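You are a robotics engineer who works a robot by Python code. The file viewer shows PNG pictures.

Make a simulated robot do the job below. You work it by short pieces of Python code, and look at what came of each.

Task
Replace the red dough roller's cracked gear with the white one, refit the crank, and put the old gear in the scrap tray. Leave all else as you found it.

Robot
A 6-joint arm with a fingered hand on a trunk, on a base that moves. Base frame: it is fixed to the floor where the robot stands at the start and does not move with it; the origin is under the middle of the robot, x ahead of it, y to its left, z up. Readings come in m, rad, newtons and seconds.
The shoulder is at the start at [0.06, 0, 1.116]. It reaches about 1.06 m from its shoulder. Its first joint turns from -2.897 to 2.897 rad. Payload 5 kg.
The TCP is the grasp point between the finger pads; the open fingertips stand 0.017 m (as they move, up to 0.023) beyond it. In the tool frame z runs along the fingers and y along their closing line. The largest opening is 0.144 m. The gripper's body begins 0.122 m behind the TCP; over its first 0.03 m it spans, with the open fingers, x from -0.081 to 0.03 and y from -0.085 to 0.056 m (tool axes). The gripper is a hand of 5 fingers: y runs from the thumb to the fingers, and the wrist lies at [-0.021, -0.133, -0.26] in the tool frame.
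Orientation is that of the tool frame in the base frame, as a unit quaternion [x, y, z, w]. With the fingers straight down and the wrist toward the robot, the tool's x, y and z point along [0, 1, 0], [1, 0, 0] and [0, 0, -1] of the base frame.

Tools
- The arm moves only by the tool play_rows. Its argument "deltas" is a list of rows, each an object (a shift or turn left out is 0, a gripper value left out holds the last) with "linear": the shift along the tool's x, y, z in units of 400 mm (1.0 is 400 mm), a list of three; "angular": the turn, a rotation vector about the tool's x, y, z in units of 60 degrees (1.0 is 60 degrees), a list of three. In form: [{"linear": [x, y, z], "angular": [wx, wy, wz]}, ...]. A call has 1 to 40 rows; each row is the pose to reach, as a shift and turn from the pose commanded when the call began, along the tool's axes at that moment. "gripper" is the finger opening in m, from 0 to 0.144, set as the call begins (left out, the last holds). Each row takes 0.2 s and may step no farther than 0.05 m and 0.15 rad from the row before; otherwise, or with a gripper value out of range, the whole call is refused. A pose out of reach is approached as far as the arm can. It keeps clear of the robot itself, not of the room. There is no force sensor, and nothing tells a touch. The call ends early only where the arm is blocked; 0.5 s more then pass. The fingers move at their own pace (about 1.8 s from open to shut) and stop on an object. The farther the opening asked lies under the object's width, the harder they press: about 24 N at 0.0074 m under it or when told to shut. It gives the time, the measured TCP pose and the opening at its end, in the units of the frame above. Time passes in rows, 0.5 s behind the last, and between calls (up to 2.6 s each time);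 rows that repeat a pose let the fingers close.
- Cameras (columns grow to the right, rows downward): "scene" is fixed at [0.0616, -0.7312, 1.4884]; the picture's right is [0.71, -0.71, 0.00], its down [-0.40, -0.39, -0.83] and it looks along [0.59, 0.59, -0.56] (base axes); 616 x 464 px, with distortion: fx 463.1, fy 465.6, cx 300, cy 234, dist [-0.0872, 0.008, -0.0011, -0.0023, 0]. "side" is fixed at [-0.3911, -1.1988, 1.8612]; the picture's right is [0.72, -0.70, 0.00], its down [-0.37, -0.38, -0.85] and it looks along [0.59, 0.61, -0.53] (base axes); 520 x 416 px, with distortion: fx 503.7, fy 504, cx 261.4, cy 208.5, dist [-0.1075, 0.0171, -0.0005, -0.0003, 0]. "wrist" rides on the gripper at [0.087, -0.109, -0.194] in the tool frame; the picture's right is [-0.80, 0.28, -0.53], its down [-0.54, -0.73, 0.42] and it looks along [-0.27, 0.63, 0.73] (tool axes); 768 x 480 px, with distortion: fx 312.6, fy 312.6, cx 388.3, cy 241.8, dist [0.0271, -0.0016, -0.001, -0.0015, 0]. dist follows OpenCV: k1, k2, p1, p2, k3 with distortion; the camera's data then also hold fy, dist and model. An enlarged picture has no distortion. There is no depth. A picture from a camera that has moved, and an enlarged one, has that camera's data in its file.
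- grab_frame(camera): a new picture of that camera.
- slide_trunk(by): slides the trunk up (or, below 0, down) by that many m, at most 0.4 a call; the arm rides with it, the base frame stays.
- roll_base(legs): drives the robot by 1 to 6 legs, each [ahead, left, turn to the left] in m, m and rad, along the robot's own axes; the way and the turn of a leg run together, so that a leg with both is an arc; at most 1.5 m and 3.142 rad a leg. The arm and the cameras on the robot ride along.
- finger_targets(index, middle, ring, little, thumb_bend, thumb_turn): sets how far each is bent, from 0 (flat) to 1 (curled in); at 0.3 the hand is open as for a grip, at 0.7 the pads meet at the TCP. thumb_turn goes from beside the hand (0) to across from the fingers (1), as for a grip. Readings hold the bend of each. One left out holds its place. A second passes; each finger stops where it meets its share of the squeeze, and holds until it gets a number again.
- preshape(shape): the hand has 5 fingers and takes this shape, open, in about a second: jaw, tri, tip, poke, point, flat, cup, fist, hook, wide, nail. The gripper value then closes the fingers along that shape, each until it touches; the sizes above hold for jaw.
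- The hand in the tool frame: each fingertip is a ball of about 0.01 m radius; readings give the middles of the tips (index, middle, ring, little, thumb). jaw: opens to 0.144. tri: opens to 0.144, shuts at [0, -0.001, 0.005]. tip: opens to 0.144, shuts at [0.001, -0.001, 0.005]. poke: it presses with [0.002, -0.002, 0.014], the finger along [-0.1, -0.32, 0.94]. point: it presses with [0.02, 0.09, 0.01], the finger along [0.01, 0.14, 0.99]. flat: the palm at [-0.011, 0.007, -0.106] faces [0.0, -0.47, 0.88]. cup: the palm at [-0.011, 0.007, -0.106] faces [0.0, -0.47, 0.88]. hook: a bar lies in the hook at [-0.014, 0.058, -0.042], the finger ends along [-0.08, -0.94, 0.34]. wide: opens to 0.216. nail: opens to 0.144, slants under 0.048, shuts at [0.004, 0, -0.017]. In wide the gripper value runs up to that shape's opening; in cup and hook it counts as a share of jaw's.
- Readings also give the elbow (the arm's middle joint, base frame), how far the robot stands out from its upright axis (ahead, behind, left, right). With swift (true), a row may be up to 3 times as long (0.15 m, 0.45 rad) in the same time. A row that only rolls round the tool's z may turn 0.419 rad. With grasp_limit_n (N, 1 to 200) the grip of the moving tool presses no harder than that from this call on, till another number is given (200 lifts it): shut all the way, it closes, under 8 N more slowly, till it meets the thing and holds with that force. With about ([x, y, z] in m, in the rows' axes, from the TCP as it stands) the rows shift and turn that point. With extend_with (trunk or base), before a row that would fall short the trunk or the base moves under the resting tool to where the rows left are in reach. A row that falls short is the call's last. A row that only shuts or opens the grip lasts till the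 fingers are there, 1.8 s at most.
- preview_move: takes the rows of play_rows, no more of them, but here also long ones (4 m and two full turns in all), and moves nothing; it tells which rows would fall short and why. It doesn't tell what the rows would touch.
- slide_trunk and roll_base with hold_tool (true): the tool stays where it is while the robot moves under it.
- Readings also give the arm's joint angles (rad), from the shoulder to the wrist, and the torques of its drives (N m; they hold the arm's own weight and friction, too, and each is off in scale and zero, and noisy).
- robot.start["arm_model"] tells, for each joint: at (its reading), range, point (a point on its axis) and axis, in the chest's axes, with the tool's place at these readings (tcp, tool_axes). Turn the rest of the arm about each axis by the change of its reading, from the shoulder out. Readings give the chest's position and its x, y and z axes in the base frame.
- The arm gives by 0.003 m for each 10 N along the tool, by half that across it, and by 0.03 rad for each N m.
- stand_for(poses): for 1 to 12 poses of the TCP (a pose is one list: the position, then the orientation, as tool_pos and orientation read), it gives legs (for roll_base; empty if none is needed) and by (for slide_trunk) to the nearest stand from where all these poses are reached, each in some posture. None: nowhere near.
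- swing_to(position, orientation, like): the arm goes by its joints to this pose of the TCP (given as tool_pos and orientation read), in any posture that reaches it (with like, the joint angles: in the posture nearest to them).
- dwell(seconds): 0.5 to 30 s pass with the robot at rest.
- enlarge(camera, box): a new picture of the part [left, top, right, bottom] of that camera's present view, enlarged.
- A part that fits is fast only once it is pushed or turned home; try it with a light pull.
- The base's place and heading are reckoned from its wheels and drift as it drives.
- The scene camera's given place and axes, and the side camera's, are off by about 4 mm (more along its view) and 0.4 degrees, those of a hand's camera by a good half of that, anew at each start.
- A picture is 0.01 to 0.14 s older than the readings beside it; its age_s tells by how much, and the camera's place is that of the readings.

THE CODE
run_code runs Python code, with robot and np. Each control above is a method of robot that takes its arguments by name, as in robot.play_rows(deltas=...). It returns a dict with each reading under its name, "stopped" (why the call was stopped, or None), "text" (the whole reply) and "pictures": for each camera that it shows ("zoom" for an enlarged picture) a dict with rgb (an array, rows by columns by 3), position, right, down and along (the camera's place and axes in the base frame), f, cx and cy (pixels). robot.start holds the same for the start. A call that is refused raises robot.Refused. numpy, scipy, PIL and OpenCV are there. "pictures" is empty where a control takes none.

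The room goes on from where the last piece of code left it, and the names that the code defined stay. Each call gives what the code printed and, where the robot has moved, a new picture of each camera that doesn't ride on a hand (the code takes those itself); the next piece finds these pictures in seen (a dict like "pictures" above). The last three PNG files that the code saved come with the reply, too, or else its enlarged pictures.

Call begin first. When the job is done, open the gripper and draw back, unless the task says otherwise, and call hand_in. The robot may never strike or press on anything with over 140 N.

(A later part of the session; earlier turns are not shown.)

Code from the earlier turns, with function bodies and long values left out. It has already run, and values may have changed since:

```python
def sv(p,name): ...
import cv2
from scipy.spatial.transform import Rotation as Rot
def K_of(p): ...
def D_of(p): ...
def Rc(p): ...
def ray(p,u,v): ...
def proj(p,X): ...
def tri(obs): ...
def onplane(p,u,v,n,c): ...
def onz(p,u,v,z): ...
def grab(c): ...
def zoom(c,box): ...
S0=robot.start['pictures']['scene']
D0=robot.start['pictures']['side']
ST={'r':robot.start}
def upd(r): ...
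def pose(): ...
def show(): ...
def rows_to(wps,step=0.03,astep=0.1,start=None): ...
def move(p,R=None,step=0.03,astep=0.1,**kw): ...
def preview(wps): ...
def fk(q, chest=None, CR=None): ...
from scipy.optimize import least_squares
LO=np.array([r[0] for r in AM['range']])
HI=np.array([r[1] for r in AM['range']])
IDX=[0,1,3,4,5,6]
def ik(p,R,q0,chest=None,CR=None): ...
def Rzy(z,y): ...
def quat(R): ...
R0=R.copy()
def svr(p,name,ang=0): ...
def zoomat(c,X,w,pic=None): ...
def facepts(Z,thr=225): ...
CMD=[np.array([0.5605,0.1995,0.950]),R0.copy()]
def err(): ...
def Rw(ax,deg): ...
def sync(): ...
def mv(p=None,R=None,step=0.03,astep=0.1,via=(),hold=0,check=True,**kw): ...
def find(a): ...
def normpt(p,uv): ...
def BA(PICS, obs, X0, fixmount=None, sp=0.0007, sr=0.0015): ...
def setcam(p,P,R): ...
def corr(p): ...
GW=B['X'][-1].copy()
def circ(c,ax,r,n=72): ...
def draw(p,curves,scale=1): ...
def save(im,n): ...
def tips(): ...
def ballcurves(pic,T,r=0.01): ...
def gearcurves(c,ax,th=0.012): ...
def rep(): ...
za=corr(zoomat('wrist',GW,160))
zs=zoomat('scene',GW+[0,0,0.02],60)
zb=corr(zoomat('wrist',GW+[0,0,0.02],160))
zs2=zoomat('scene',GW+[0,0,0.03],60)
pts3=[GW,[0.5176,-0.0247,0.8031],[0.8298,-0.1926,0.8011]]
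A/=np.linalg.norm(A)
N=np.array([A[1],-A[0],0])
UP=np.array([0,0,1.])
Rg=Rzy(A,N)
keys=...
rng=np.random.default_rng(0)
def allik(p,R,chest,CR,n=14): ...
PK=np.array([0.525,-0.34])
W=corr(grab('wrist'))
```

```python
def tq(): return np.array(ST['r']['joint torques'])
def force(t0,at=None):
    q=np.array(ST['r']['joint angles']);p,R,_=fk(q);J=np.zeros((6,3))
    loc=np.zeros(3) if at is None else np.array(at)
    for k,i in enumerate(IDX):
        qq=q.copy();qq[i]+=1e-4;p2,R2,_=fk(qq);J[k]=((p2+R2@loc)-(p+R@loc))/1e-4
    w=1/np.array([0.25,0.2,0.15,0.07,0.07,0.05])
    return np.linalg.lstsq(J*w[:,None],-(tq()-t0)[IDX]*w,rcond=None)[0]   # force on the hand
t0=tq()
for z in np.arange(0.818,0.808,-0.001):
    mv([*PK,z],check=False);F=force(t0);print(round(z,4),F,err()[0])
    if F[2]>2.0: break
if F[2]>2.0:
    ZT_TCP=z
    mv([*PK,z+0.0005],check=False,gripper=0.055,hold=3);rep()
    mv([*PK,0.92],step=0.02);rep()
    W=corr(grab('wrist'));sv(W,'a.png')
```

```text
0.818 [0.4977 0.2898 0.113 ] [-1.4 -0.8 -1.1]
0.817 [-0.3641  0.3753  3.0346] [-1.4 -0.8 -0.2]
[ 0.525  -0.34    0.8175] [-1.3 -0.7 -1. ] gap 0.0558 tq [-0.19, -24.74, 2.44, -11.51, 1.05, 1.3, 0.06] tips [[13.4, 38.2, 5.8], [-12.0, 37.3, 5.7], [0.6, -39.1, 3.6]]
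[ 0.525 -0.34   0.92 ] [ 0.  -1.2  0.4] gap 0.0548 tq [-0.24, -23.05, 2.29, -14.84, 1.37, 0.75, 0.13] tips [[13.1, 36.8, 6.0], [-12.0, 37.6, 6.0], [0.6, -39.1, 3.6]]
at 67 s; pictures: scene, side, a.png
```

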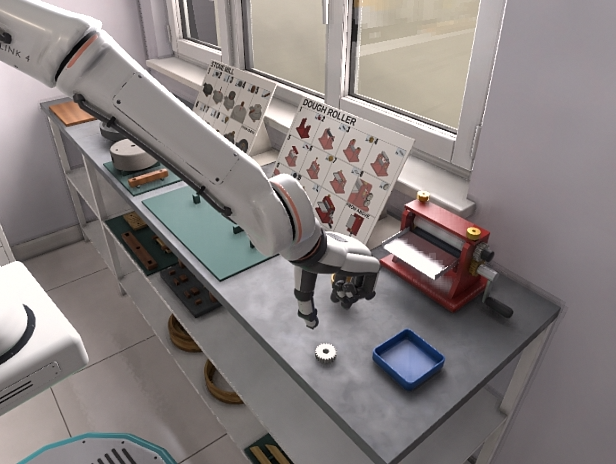

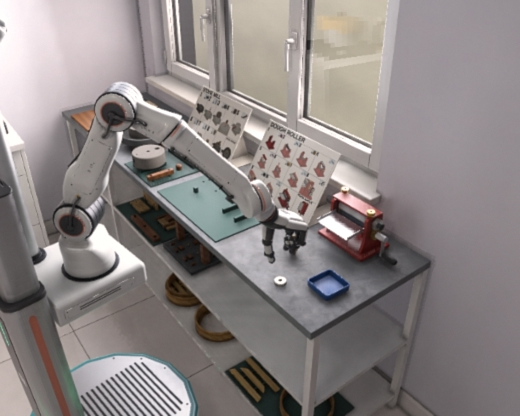

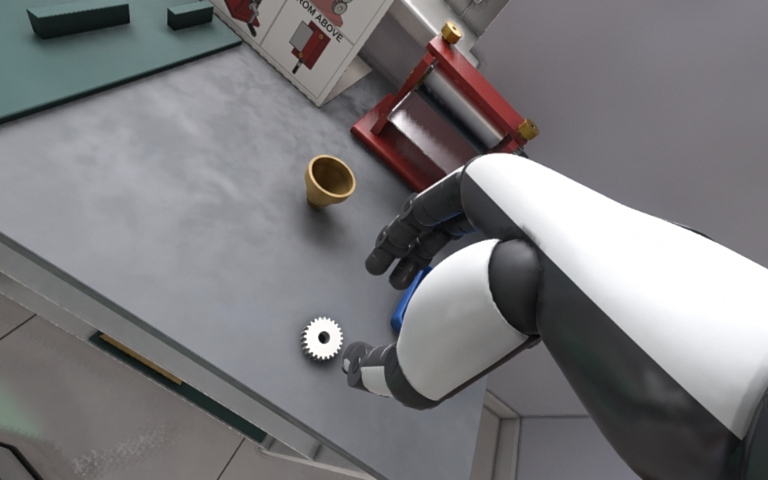

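```python
mv([0.42,-0.40,1.12],Rw('z',-45)@R0,via=[([0.525,-0.34,1.02],R0)]);show()
Wa=corr(grab('wrist'))
mv([0.12,-0.55,1.15],Rw('z',-110)@R0);show()
Wb=corr(grab('wrist'))
cur=[circ([0.2,-0.92,0],UP,0.34),circ([0.0,-0.75,0],UP,0.34)]
save(np.vstack([draw(Wa,cur),draw(Wb,cur)]),'a.png')
```

```text
t 70.5 pos [ 0.4193 -0.402   1.1195] x [ 0.7081  0.7061 -0.0018] y [ 0.7061 -0.7081 -0.0008] z [-0.0018 -0.0008 -1.    ] gap 0.0548 q [0.911, -0.094, 0.0, 1.986, -0.056, 0.71, -0.389]
t 74.0 pos [ 0.1206 -0.551   1.1511] x [ 0.9408 -0.3389  0.002 ] y [-0.3389 -0.9408 -0.0003] z [ 0.002  -0.0003 -1.    ] gap 0.0548 q [1.368, -0.056, 0.0, 1.866, -0.696, 0.946, 0.522]
at 74 s; pictures: scene, side, a.png
```

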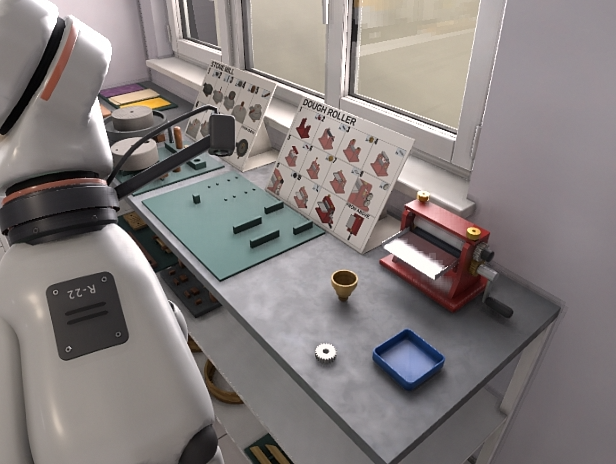

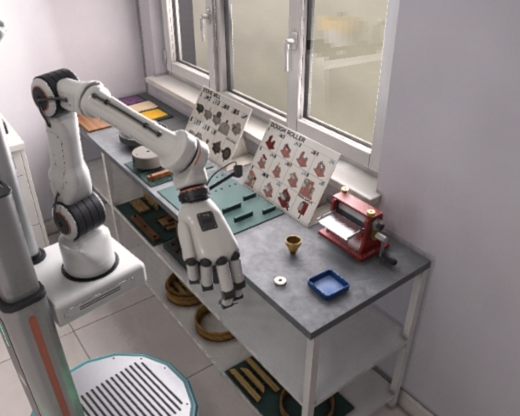

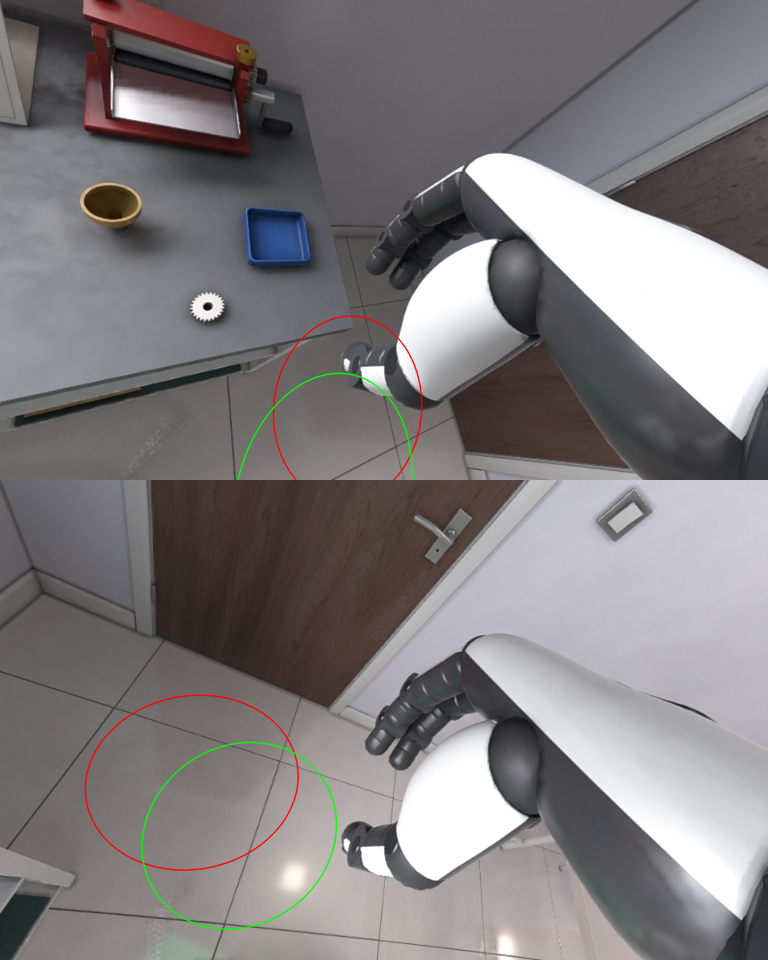

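```python
print(ST['r']['stands out'])
print('corner',onz(Wa,352,327,0.798),'far',onz(Wa,301,93,0.798),'leg',onz(Wb,75,402,0),'door',onz(Wb,157,157,0),onz(Wb,330,228,0))
mv([0.42,-0.30,1.12],Rw('z',-20)@R0);show()
r=upd(robot.roll_base(legs=[[0,-0.92,0]]));print(r['text'])
```

```text
[0.319, 0.319, 0.319, 0.635]
corner [ 0.4303 -0.5545  0.798 ] far [ 0.9867 -0.6295  0.798 ] leg [ 0.4412 -0.5415  0.    ] door [ 0.5297 -1.4521  0.    ] [-0.2513 -1.3667  0.    ]
t 77.8 pos [ 0.4199 -0.2997  1.1202] x [ 0.3386  0.9409 -0.0044] y [ 0.9409 -0.3386 -0.0007] z [-0.0021 -0.0039 -1.    ] gap 0.0548 q [0.878, -0.244, 0.0, 2.124, 0.237, 0.86, -1.019]
clock: 82.6
tool_pos: [0.4252, -1.2299, 1.1193]
orientation: [0.819, 0.574, 0.001, -0.001]
finger_gap: 0.0548
shape: tri
bend: [0.55, 0.55, 0.95, 0.96, 0.55, 1.0]
fingertips: [[0.0131, 0.0368, 0.006], [-0.012, 0.0376, 0.006], [-0.0356, -0.0098, -0.079], [-0.0526, -0.0118, -0.0868], [-0.0006, -0.0381, 0.0043]]
joint angles: [0.881, -0.241, 0.0, 2.122, 0.244, 0.864, -1.025]
joint torques: [-0.85, -12.72, 2.22, -17.78, 1.22, -0.94, 0.17]
elbow: [0.0378, -0.8938, 1.4753]
trunk travel left (down, up): [-0.525, 0.065]
robot x, y, heading: [0.0069, -0.9305, 0.0]
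stands out: [0.503, 0.319, 0.319, 0.394]
chest position: [0.0066, -0.931, 1.116]
chest axes: [[1.0, 0.0019, -0.0002], [-0.0019, 1.0, 0.0], [0.0002, 0.0, 1.0]]
at 83 s; pictures: scene, side
```

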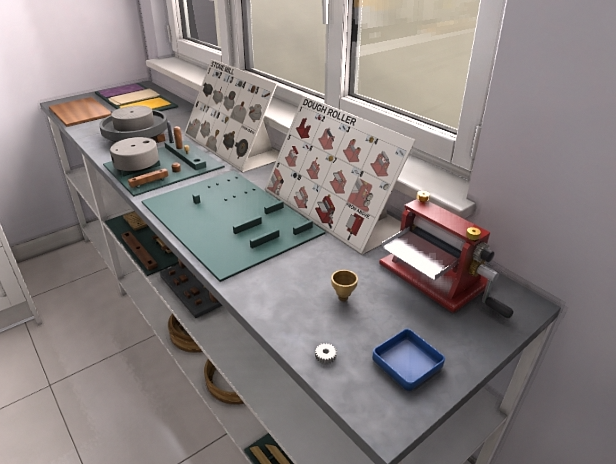

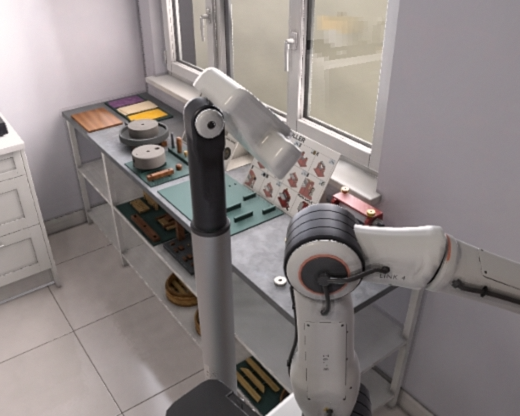

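```python
r=upd(robot.roll_base(legs=[[0,0,0.6],[0.175,-0.112,0]]));print(r['text']);sync()
r=upd(robot.slide_trunk(by=-0.06));sync();show();print(r['chest position'])
```

```text
clock: 86.1
tool_pos: [0.7342, -0.9441, 1.1197]
orientation: [0.619, 0.785, -0.001, -0.001]
finger_gap: 0.0548
shape: tri
bend: [0.55, 0.55, 0.95, 0.96, 0.55, 1.0]
fingertips: [[0.0131, 0.0368, 0.006], [-0.012, 0.0376, 0.006], [-0.0356, -0.0098, -0.079], [-0.0526, -0.0118, -0.0868], [-0.0006, -0.0381, 0.0043]]
joint angles: [0.88, -0.241, 0.0, 2.122, 0.243, 0.864, -1.023]
joint torques: [-0.43, -12.63, 2.59, -18.18, 1.38, -0.91, 0.1]
elbow: [0.2241, -0.8799, 1.4704]
trunk travel left (down, up): [-0.525, 0.065]
robot x, y, heading: [0.2183, -0.9242, 0.587]
stands out: [0.503, 0.319, 0.319, 0.394]
chest position: [0.218, -0.9259, 1.1163]
chest axes: [[0.834, 0.5517, -0.0003], [-0.5517, 0.834, 0.0002], [0.0003, -0.0001, 1.0]]
t 87.4 pos [ 0.7339 -0.9447  1.0614] x [-0.2332  0.9724  0.0003] y [ 0.9724  0.2332 -0.0028] z [-0.0028 -0.0003 -1.    ] gap 0.0548 q [0.881, -0.244, 0.0, 2.122, 0.243, 0.867, -1.025]
[0.219, -0.925, 1.0552]
at 87 s; pictures: scene, side
```

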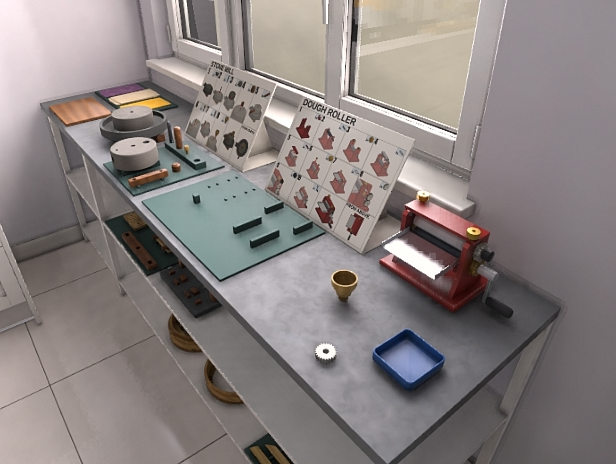

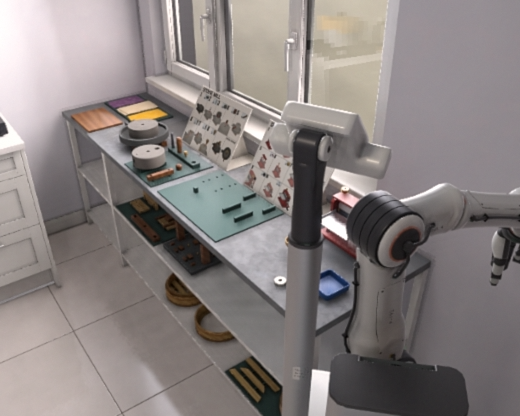

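```python
def sim(wps,q=None,start=None,verbose=True):
    q=np.array(ST['r']['joint angles']) if q is None else np.array(q)
    pa,Ra=start or CMD
    for pb,Rb in wps:
        pb=np.array(pb,float);rv=Rot.from_matrix(Ra.T@Rb).as_rotvec()
        n=max(1,int(np.ceil(max(np.linalg.norm(pb-pa)/0.02,np.linalg.norm(rv)/0.06))))
        mx=0;me=0;m6=9;mm=9
        for i in range(1,n+1):
            s=i/n;q2,e=ik(pa+(pb-pa)*s,Ra@Rot.from_rotvec(rv*s).as_matrix(),q)
            mx=max(mx,np.abs(q2-q).max());me=max(me,e);m6=min(m6,abs(q2[5]));q=q2;mm=min(mm,np.minimum(q-LO,HI-q)[IDX].min())
        pts=fk(q)[2]
        if verbose: print('to',pb,'q',np.round(q[IDX],2),'maxstep %.2f err %.4f min|q6| %.2f margin %.2f'%(mx,me,m6,mm),'elbow',np.round(pts[3],2),'wrist',np.round(pts[5],2))
        pa,Ra=pb,Rb
    return q
Rd=Rzy(-UP,N)
def Rtilt(deg,yaw=0): # tool z along the shaft, pitched down by deg
    return Rw('z',yaw)@Rzy(A*np.cos(np.radians(deg))-UP*np.sin(np.radians(deg)),N)
sim([([0.80,-0.62,1.02],Rd),([0.80,-0.62,1.0],Rtilt(60)),([0.82,-0.62,0.98],Rtilt(30)),([0.85,-0.62,0.95],Rtilt(0)),([0.885,-0.46,0.888],Rg),([0.85,-0.62,0.95],Rtilt(0)),([0.63,-0.46,0.95],Rtilt(45)),([0.63,-0.46,0.85],Rd),([0.525,-0.34,0.82],Rd)])
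```

```text
to [ 0.8  -0.62  1.02] q [-0.01  0.13  1.83 -0.85  0.89  0.85] maxstep 0.14 err 0.0000 min|q6| 0.67 margin 0.42 elbow [ 0.34 -0.84  1.4 ] wrist [ 0.67 -0.62  1.28]
to [ 0.8  -0.62  1.  ] q [0.23 0.01 2.15 0.32 0.22 0.27] maxstep 0.32 err 0.0000 min|q6| 0.22 margin 0.42 elbow [ 0.31 -0.88  1.41] wrist [ 0.65 -0.75  1.21]
to [ 0.82 -0.62  0.98] q [ 0.44  0.21  2.28  1.99  0.78 -1.54] maxstep 0.44 err 0.0000 min|q6| 0.20 margin 0.29 elbow [ 0.38 -0.88  1.39] wrist [ 0.66 -0.84  1.09]
to [ 0.85 -0.62  0.95] q [ 0.51  0.68  2.15  1.92  1.59 -1.83] maxstep 0.09 err 0.0000 min|q6| 0.87 margin 0.29 elbow [ 0.52 -0.87  1.31] wrist [ 0.68 -0.86  0.93]
to [ 0.885 -0.46   0.888] q [ 0.18  0.93  1.85  2.3   1.47 -1.85] maxstep 0.05 err 0.0000 min|q6| 1.47 margin 0.44 elbow [ 0.55 -0.77  1.24] wrist [ 0.72 -0.7   0.87]
to [ 0.85 -0.62  0.95] q [ 0.51  0.68  2.15  1.92  1.59 -1.83] maxstep 0.05 err 0.0000 min|q6| 1.49 margin 0.42 elbow [ 0.52 -0.87  1.31] wrist [ 0.68 -0.86  0.93]
to [ 0.63 -0.46  0.95] q [-0.14 -0.02  2.46  2.86  0.29 -1.93] maxstep 0.14 err 0.0435 min|q6| 0.29 margin 0.00 elbow [ 0.29 -0.87  1.41] wrist [ 0.51 -0.68  1.12]
to [ 0.63 -0.46  0.85] q [-0.5   0.37  1.98  2.45 -0.91 -1.01] maxstep 1.63 err 0.0572 min|q6| 0.03 margin 0.00 elbow [ 0.35 -0.75  1.37] wrist [ 0.5  -0.46  1.11]
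to [ 0.525 -0.34   0.82 ] q [-0.77  0.6   1.71  2.62 -1.12 -0.82] maxstep 0.04 err 0.0000 min|q6| 0.93 margin 0.24 elbow [ 0.32 -0.67  1.33] wrist [ 0.39 -0.34  1.08]
at 87 s; pictures: none, as the robot has not moved
```

```python
HUB=np.array([0.88,-0.48,0.885])
RV=[]
def view(X=None,w=128):
    W=grab('wrist');Z=zoomat('wrist',HUB if X is None else X,w,W)
    RV.append(dict(W=W,Z=Z,cp=CMD[0].copy(),cR=CMD[1].copy(),p=pose()[0],R=pose()[1]));return RV[-1]
mv([0.78,-0.62,1.02],Rd,hold=2);print(err());view(w=160)
mv([0.80,-0.62,1.0],Rtilt(60),astep=0.07,hold=2);print(err());view(w=160)
mv([0.82,-0.62,0.98],Rtilt(30),astep=0.05,hold=2);print(err());view(w=160)
show()
save(np.vstack([np.hstack([v['W']['rgb'],v['Z']['rgb']]) for v in RV]),'a.png')
```

```text
(array([ 0.4, -0.7, -1.8]), array([ 0.1406, -0.334 , -0.0722]))
(array([ 1. , -0.3, -0.9]), array([ 0.0374, -0.3702,  0.0682]))
(array([-0.3,  0. , -2.3]), array([-0.1632, -0.2386,  0.1159]))
t 96.6 pos [ 0.8197 -0.62    0.9777] x [0.0604 0.4983 0.8649] y [ 0.9918 -0.128   0.0045] z [ 0.1129  0.8575 -0.502 ] gap 0.0548 q [0.442, 0.208, 0.0, 2.281, 1.997, 0.78, -1.548]
at 97 s; pictures: scene, side, a.png
```

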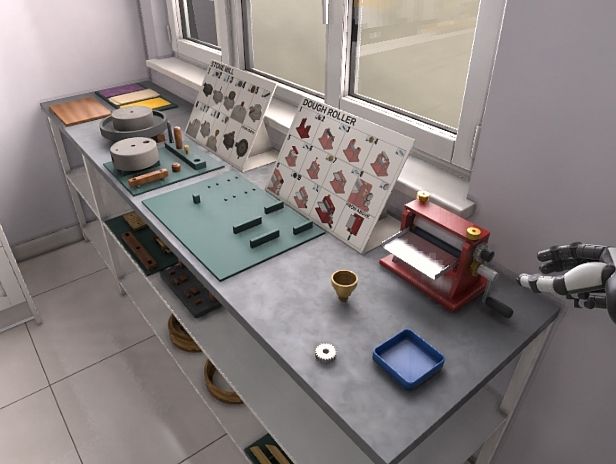

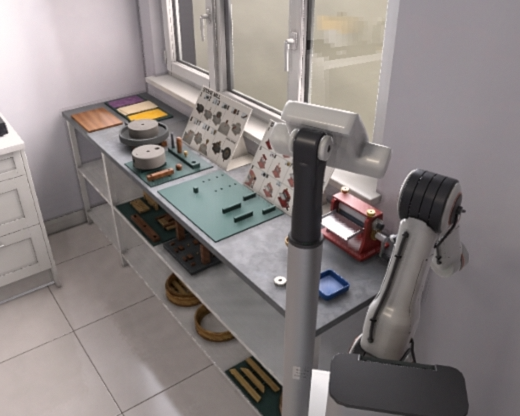

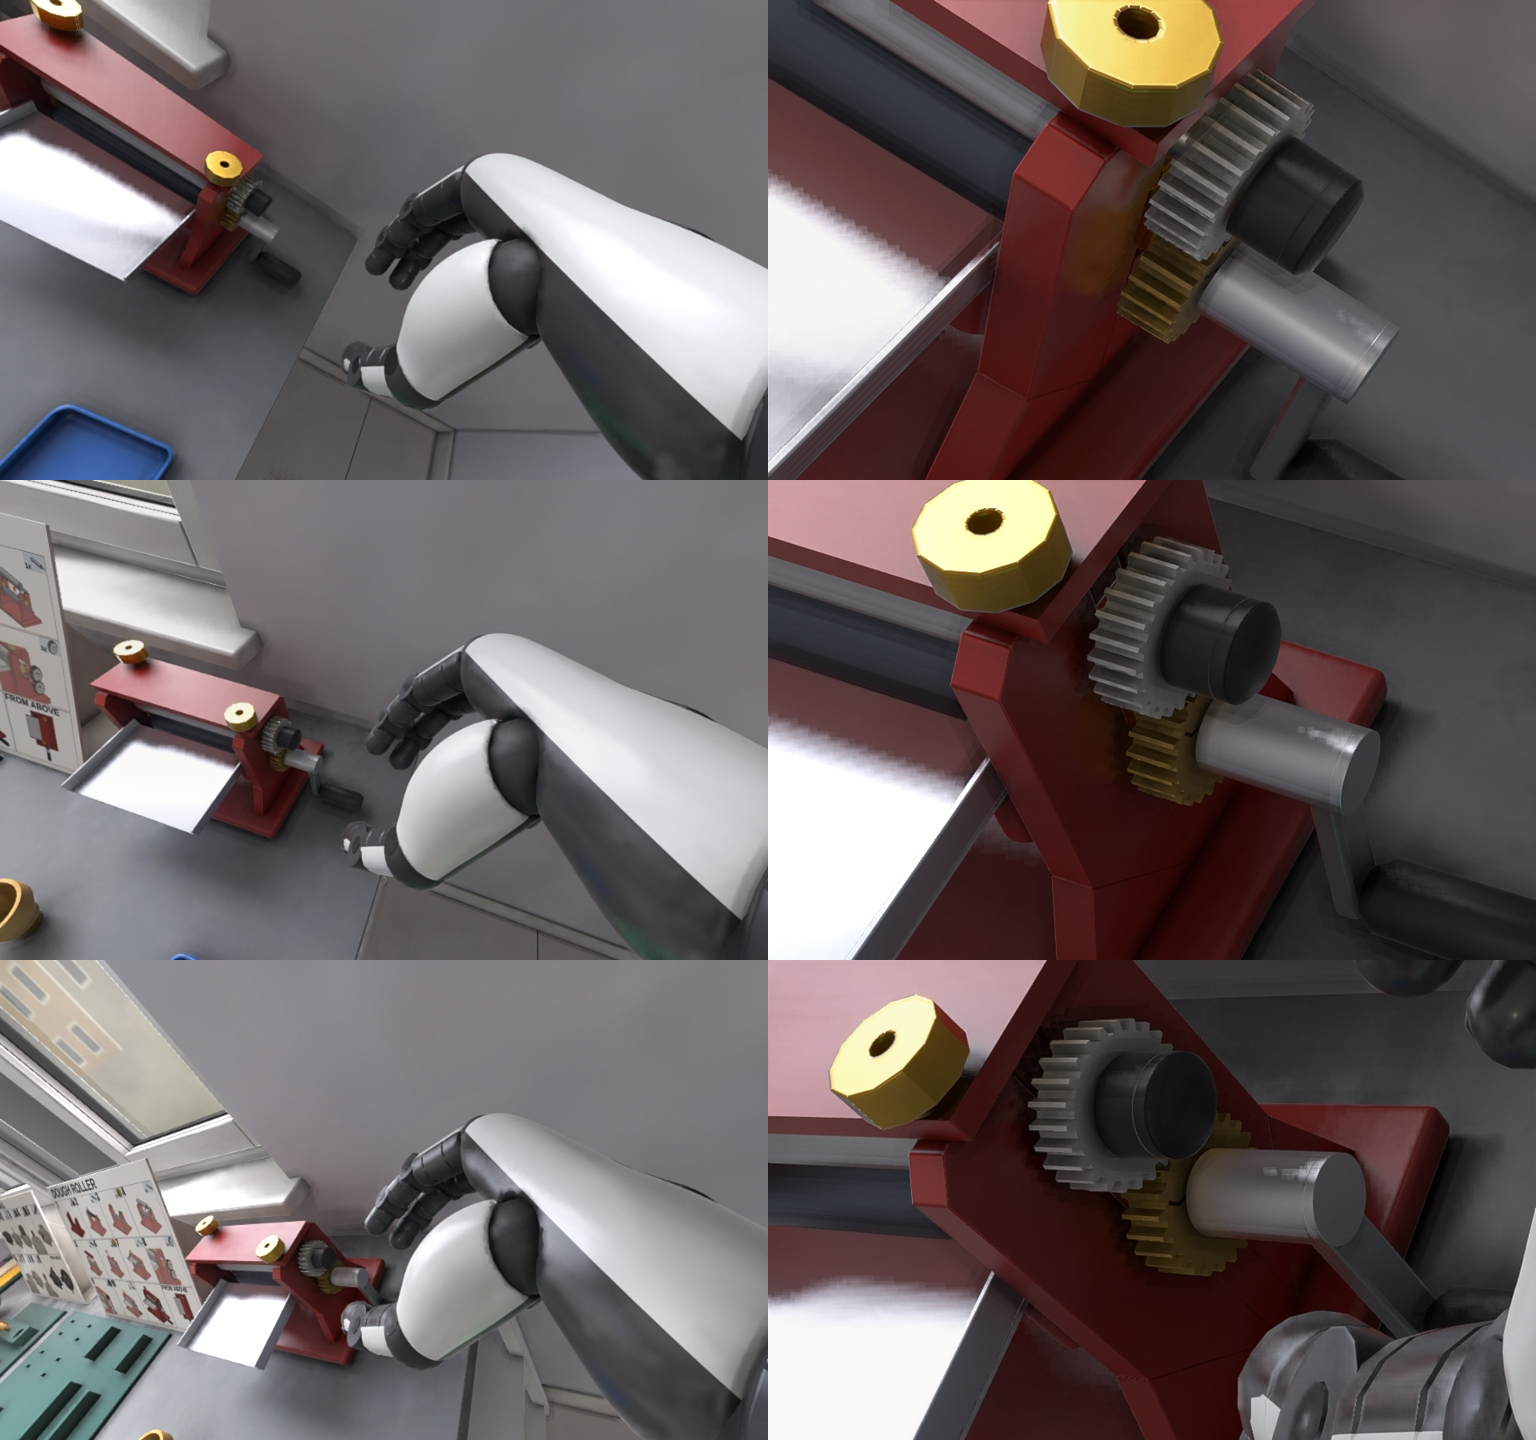

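```python
sim([([0.87,-0.62,0.92],Rtilt(5)),([0.88,-0.62,0.90],Rtilt(10,25))])
mv([0.87,-0.62,0.92],Rtilt(5),hold=2);print(err());view(w=128)
mv([0.87,-0.62,0.90],Rtilt(10,22),hold=2);print(err());view(w=128)
show()
save(np.vstack([np.hstack([v['W']['rgb'],v['Z']['rgb']]) for v in RV[3:]]),'a.png')
```

```text
to [ 0.87 -0.62  0.92] q [ 0.52  0.72  2.08  1.94  1.48 -1.82] maxstep 0.09 err 0.0000 min|q6| 0.87 margin 0.30 elbow [ 0.53 -0.87  1.29] wrist [ 0.7  -0.86  0.92]
to [ 0.88 -0.62  0.9 ] q [ 0.61  0.9   1.65  1.32  1.52 -1.53] maxstep 0.08 err 0.0000 min|q6| 1.47 margin 0.53 elbow [ 0.57 -0.9   1.24] wrist [ 0.83 -0.91  0.92]
(array([ 0.6,  0.2, -0.4]), array([ 0.3465, -0.0539,  0.1851]))
(array([-0.2, -1.6, -2. ]), array([ 0.1175, -0.0348,  0.0604]))
t 99.4 pos [ 0.8698 -0.6216  0.898 ] x [-0.0443  0.166   0.9851] y [0.9677 0.2519 0.0011] z [-0.248   0.9534 -0.1718] gap 0.0548 q [0.609, 0.862, 0.0, 1.745, 1.389, 1.504, -1.595]
at 99 s; pictures: scene, side, a.png
```

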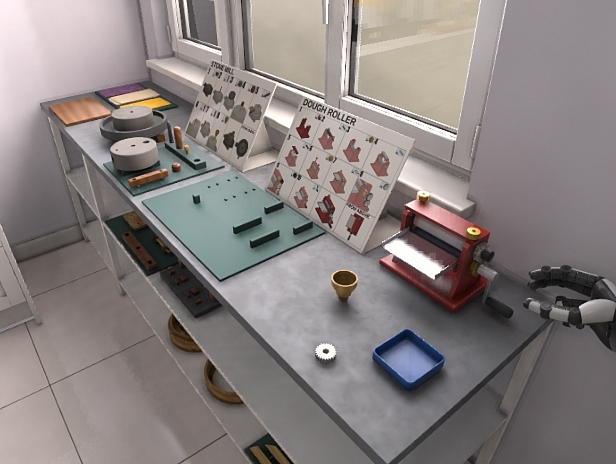

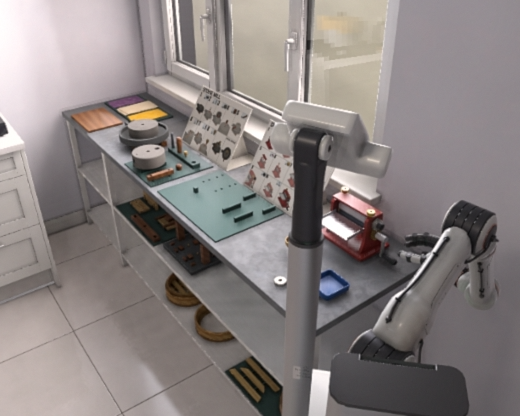

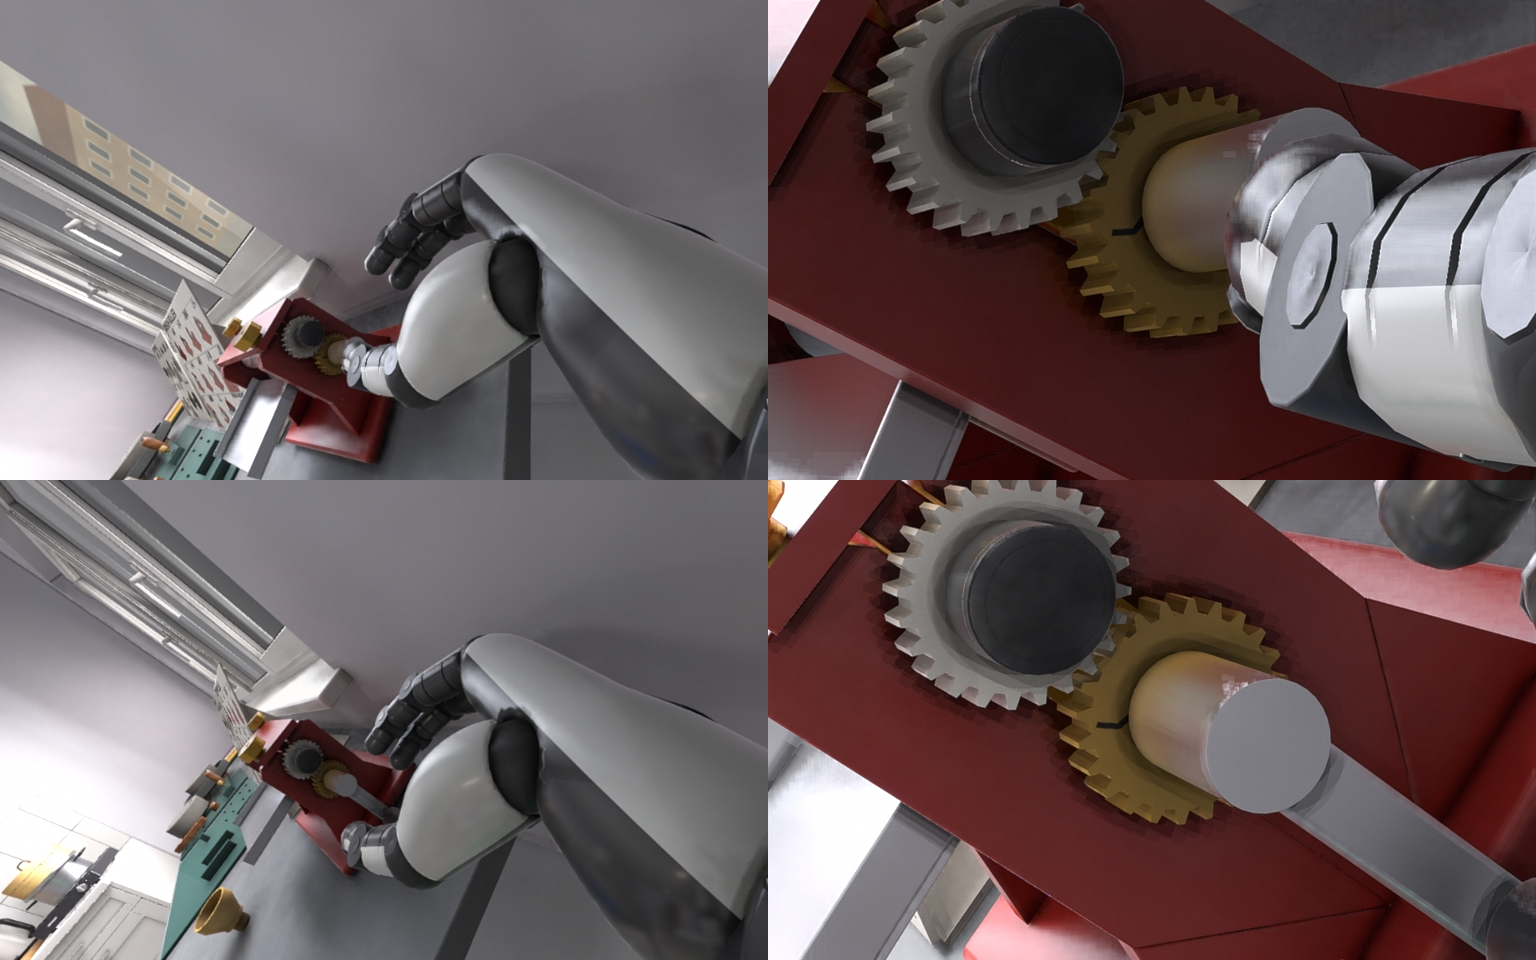

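```python
Zs=[corr(v['Z']) for v in RV];Ws=[corr(v['W']) for v in RV]
knob=tri([(Zs[0],370,23),(Zs[1],216,41),(Zs[2],114,83)]);print('knob',knob)
hub=tri([(Zs[1],592,290),(Zs[2],571,237),(Zs[4],500,265)]);print('hubend',hub)
cap=tri([(Zs[1],488,174),(Zs[2],413,146),(Zs[3],284,86),(Zs[4],275,121)]);print('cap',cap)
fk2=tri([(Ws[1],130,170),(Ws[2],205,264)]);print('far knob',fk2)
kz=knob[0][2];k1=onz(Ws[1],130,170,kz);k0=onz(Ws[1],240,232,kz);print(k1,k0,(k1-knob[0])/np.linalg.norm(k1-knob[0]))
HE=hub[0]
def cyl(c0,c1,r):
    ax=np.array(c1)-np.array(c0);return [circ(c0,ax,r),circ(c1,ax,r)]
def model(HE,A,L=0.038):
    N=np.array([A[1],-A[0],0])
    return cyl(HE,HE+A*L,0.0105)+cyl(HE+A*L,HE+A*(L+0.012),0.0204)+cyl(HE-UP*0.065-A*0.002,HE-UP*0.065-A*0.06,0.011)+cyl(HE+A*L+UP*0.038,HE+A*(L+0.012)+UP*0.038,0.0204)
def bright(p,g=0.7):
    q=dict(p);q['rgb']=((p['rgb']/255.)**g*255).astype('uint8');return q
ims=[draw(bright(z),model(HE,A)) for z in Zs]+[draw(bright(Ws[1]),model(HE,A))]
save(np.vstack([np.hstack(ims[i:i+2]) for i in(0,2,4)]),'a.png')
```

```text
knob (array([ 0.8673, -0.4735,  0.9711]), array([0.0007, 0.0003, 0.0007]))
hubend (array([ 0.876 , -0.5398,  0.8844]), array([0.0007, 0.0012, 0.0005]))
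cap (array([ 0.8784, -0.5182,  0.9232]), array([0.0006, 0.0011, 0.0006, 0.0007]))
far knob (array([ 0.9288, -0.3206,  0.9695]), array([0.0002, 0.0002]))
[ 0.9269 -0.3228  0.9711] [ 0.868  -0.4737  0.9711] [0.3675 0.93   0.    ]
at 99 s; pictures: a.png
```

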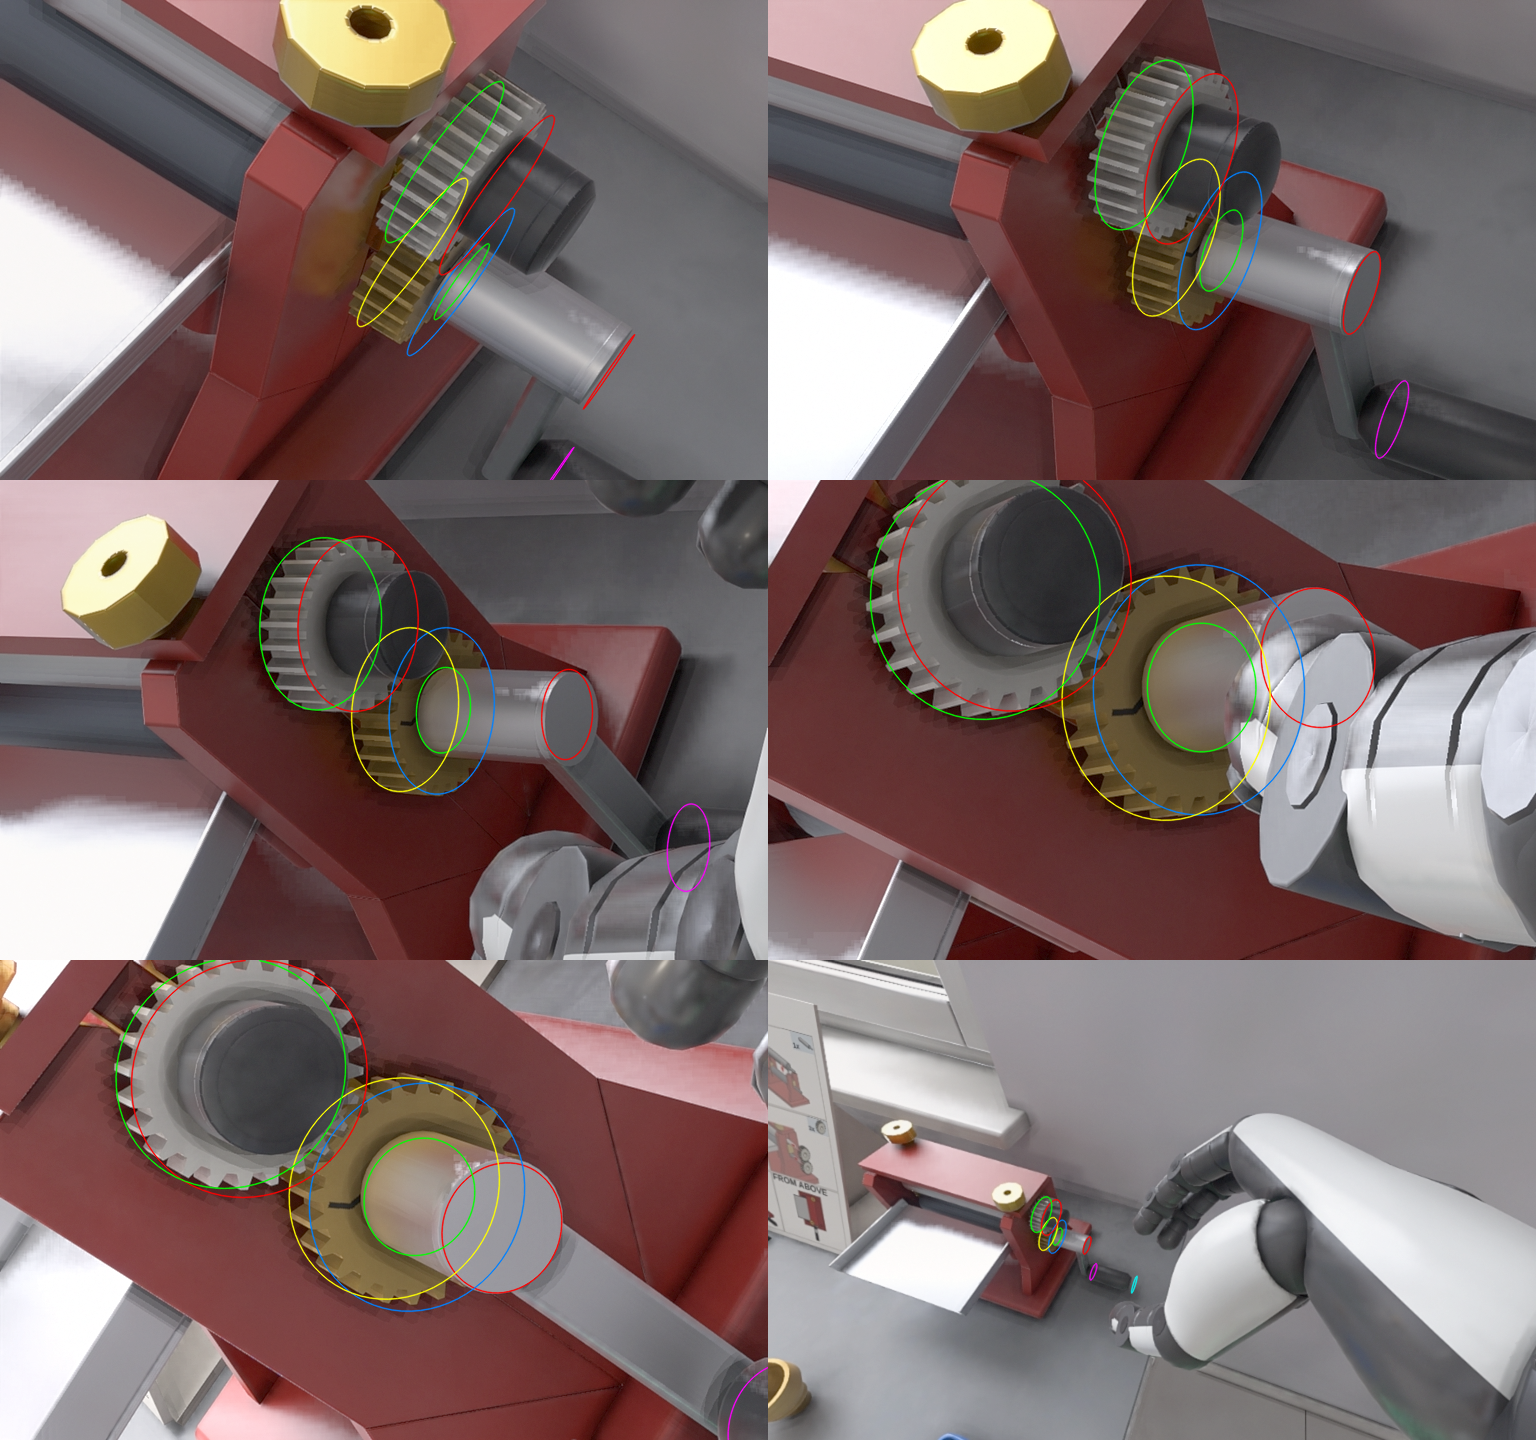

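```python
from scipy.ndimage import map_coordinates,gaussian_filter
def edgepts(p,a,b,rad=3,n=40):
    im=np.stack([gaussian_filter(p['rgb'][...,c].astype(float),0.7) for c in range(3)]);a=np.array(a,float);b=np.array(b,float)
    d=(b-a)/np.linalg.norm(b-a);nn=np.array([-d[1],d[0]]);s=np.arange(-rad,rad+.01,0.1);out=[]
    for t in np.linspace(0,1,n):
        c=a+(b-a)*t;P=c+np.outer(s,nn)
        v=np.stack([map_coordinates(im[k],[P[:,1],P[:,0]],order=3,prefilter=False) for k in range(3)])
        g=np.linalg.norm(np.gradient(v,axis=1),axis=0);out.append(P[np.argmax(g)])
    return np.array(out)
def hdir(p,a,b,z=0.95,rad=3):
    E=edgepts(p,a,b,rad);X=np.array([onz(p,u,v,z) for u,v in E])[:,:2]
    for it in range(3):
        c=X.mean(0);d=np.linalg.svd(X-c)[2][0];r=(X-c)@[-d[1],d[0]]
        X=X[np.abs(r)<max(2*r.std(),1e-4)]
    return np.degrees(np.arctan(d[0]/d[1])),r.std()*1000,np.ptp(X@d)
print('v1 top back',hdir(Ws[1],(150,194),(275,212)))
print('v1 top front',hdir(Ws[1],(97,204),(220,244)))
print('v0 top back',hdir(Ws[0],(90,30),(250,146)))
print('v0 top front',hdir(Ws[0],(5,60),(195,173)))
print('v1 chute',hdir(Ws[1],(70,311),(185,349),0.88))
print('v2 top back',hdir(Ws[2],(230,266),(300,261)))
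print('v0 table edge',hdir(Ws[0],(355,243),(245,460),0.798))
save(np.vstack([cv2.resize(bright(Ws[i])['rgb'][y:y+320,:400],None,fx=2.5,fy=2.5,interpolation=cv2.INTER_CUBIC) for i,y in((0,0),(1,100))]),'a.png')
```

```text
v1 top back (np.float64(-2.123767921940523), np.float64(3.305449224838558), np.float64(0.14269957113871085))
v1 top front (np.float64(8.294755381602005), np.float64(0.05710252000681656), np.float64(0.14666966483174756))
v0 top back (np.float64(8.37218788858181), np.float64(0.06559743715770351), np.float64(0.14598877443253314))
v0 top front (np.float64(7.585818041135658), np.float64(0.3893338342868602), np.float64(0.1252833921831223))
v1 chute (np.float64(8.432359778393785), np.float64(0.0629629958322183), np.float64(0.12522405368888123))
v2 top back (np.float64(8.642755285851429), np.float64(0.15569392694720297), np.float64(0.1296423152255649))
v0 table edge (np.float64(-81.27097903308655), np.float64(0.4686379474116706), np.float64(0.31168793047958165))
at 99 s; pictures: a.png
```

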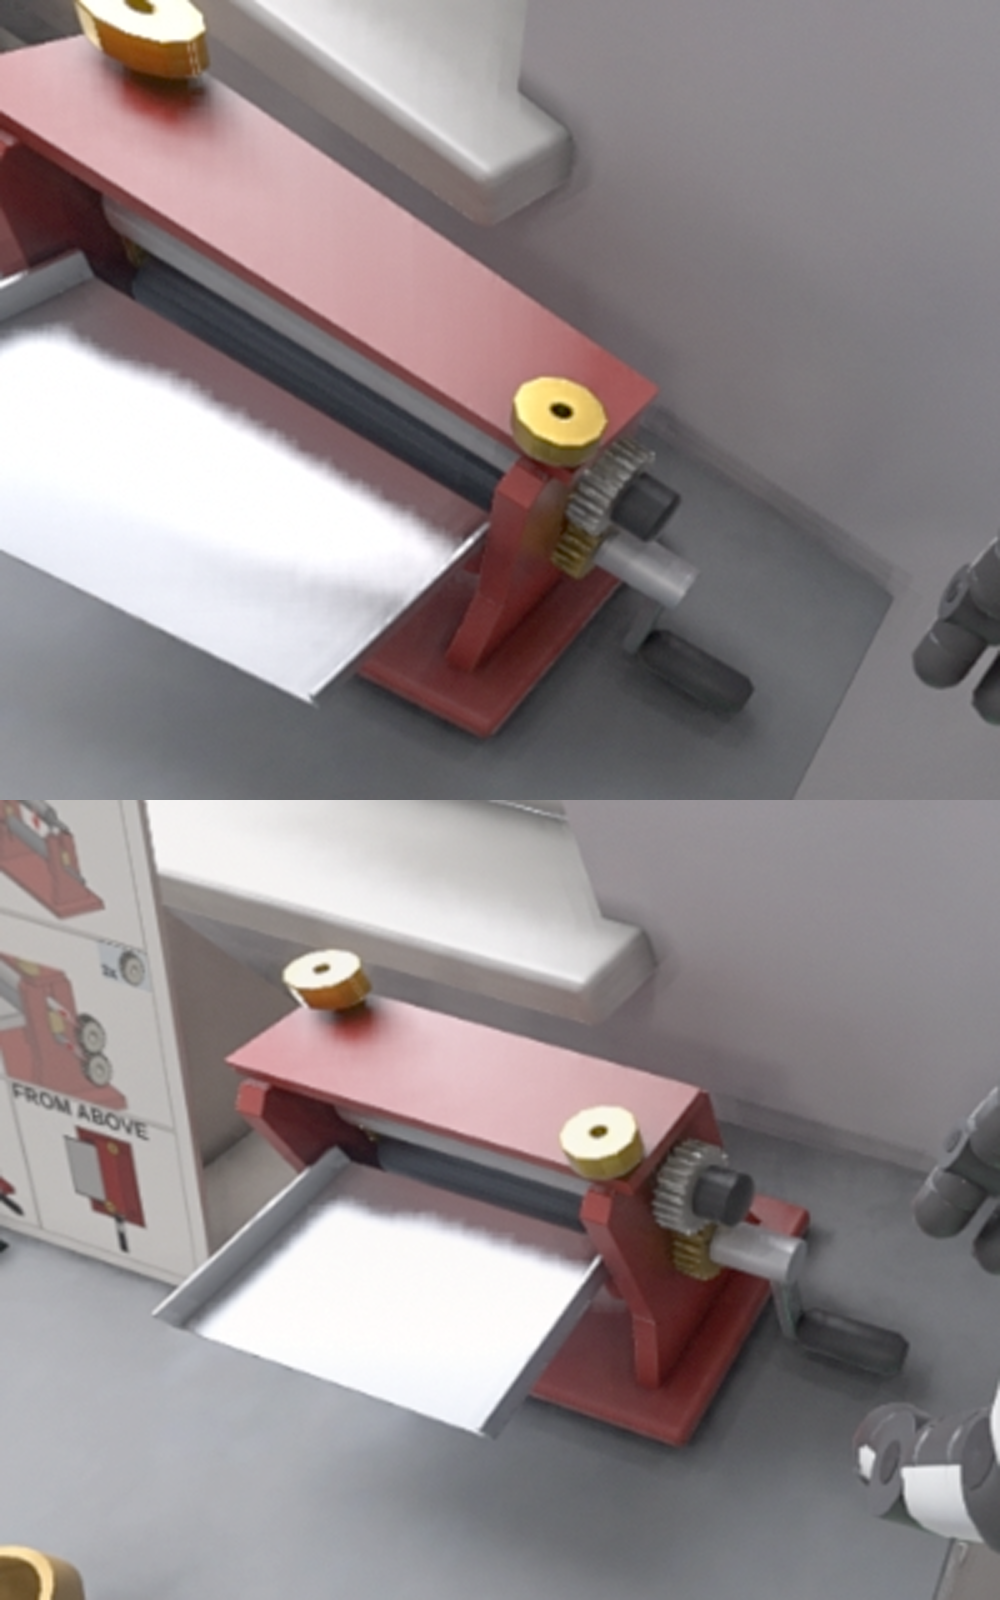

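```python
yaw=np.radians(8.4);A=np.array([np.sin(yaw),np.cos(yaw),0]);N=np.array([A[1],-A[0],0])
Rg=Rzy(A,N);Rd=Rzy(-UP,N)
HE=np.array([0.8757,-0.5392,0.8845])
def L(s,n=0,u=0): return HE+A*s+N*n+UP*u
def loc(X): d=np.array(X)-HE;return np.array([d@A,d@N,d@UP])
SZ0=zoom('scene',[450,225,530,325]);SZ1=zoom('scene',[370,180,530,330]);SREF=grab('scene')
obsS=[(SZ0,(227,27),knob[0]),(SZ0,(310,143),cap[0]),(SZ0,(335,238),HE),(SZ1,(220,44),fk2[0])]
def scorr(p,x=None):
    x=SX if x is None else x
    return setcam(p,np.array(p['position'])+x[:3],Rot.from_rotvec(x[3:]).as_matrix()@Rc(p))
def f(x):
    e=[(proj(scorr(p,x),X)[0]-uv)/p['f']/0.0005 for p,uv,X in obsS]
    return np.r_[np.ravel(e),x[:2]/0.03,x[2]/0.005,x[3:5]/0.005,(x[5]+0.014)/0.007]
s=least_squares(f,np.zeros(6));SX=s.x;print(SX,s.fun)
def crankmodel(he,a,d):
    w=np.cross(a,d);he=np.array(he)
    arm=[np.array([he+a*s+w*0.008+d*0.008,he+a*s+w*0.008+d*0.073,he+a*s-w*0.008+d*0.073,he+a*s-w*0.008+d*0.008]) for s in(0.003,0.008)]
    return cyl(he,he+a*0.039,0.011)+cyl(he+d*0.065+a*0.0,he+d*0.065-a*0.052,0.011)+arm
def rollmodel():
    return cyl(L(0.040),L(0.052),0.0204)+cyl(L(0.040,0,0.038),L(0.052,0,0.038),0.0204)+cyl(L(0.0215,0,0.038),L(0.039,0,0.038),0.0125)
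M=crankmodel(HE,A,-UP)+rollmodel()
ims=[draw(bright(z),M) for z in (Zs[0],Zs[1],Zs[2],Zs[4])]
save(np.vstack([np.hstack(ims[i:i+2]) for i in(0,2)]),'a.png')
save(draw(bright(scorr(SZ0)),M,2),'b.png')
```

```text
[ 0.0224 -0.0145 -0.0079 -0.0025  0.0088 -0.0204] [-0.2769 -1.2888  1.0485  1.8065 -1.104  -0.954   0.3822  0.6276  0.7457 -0.4839 -1.5736 -0.4987  1.7654 -0.9134]
at 99 s; pictures: a.png, b.png
```

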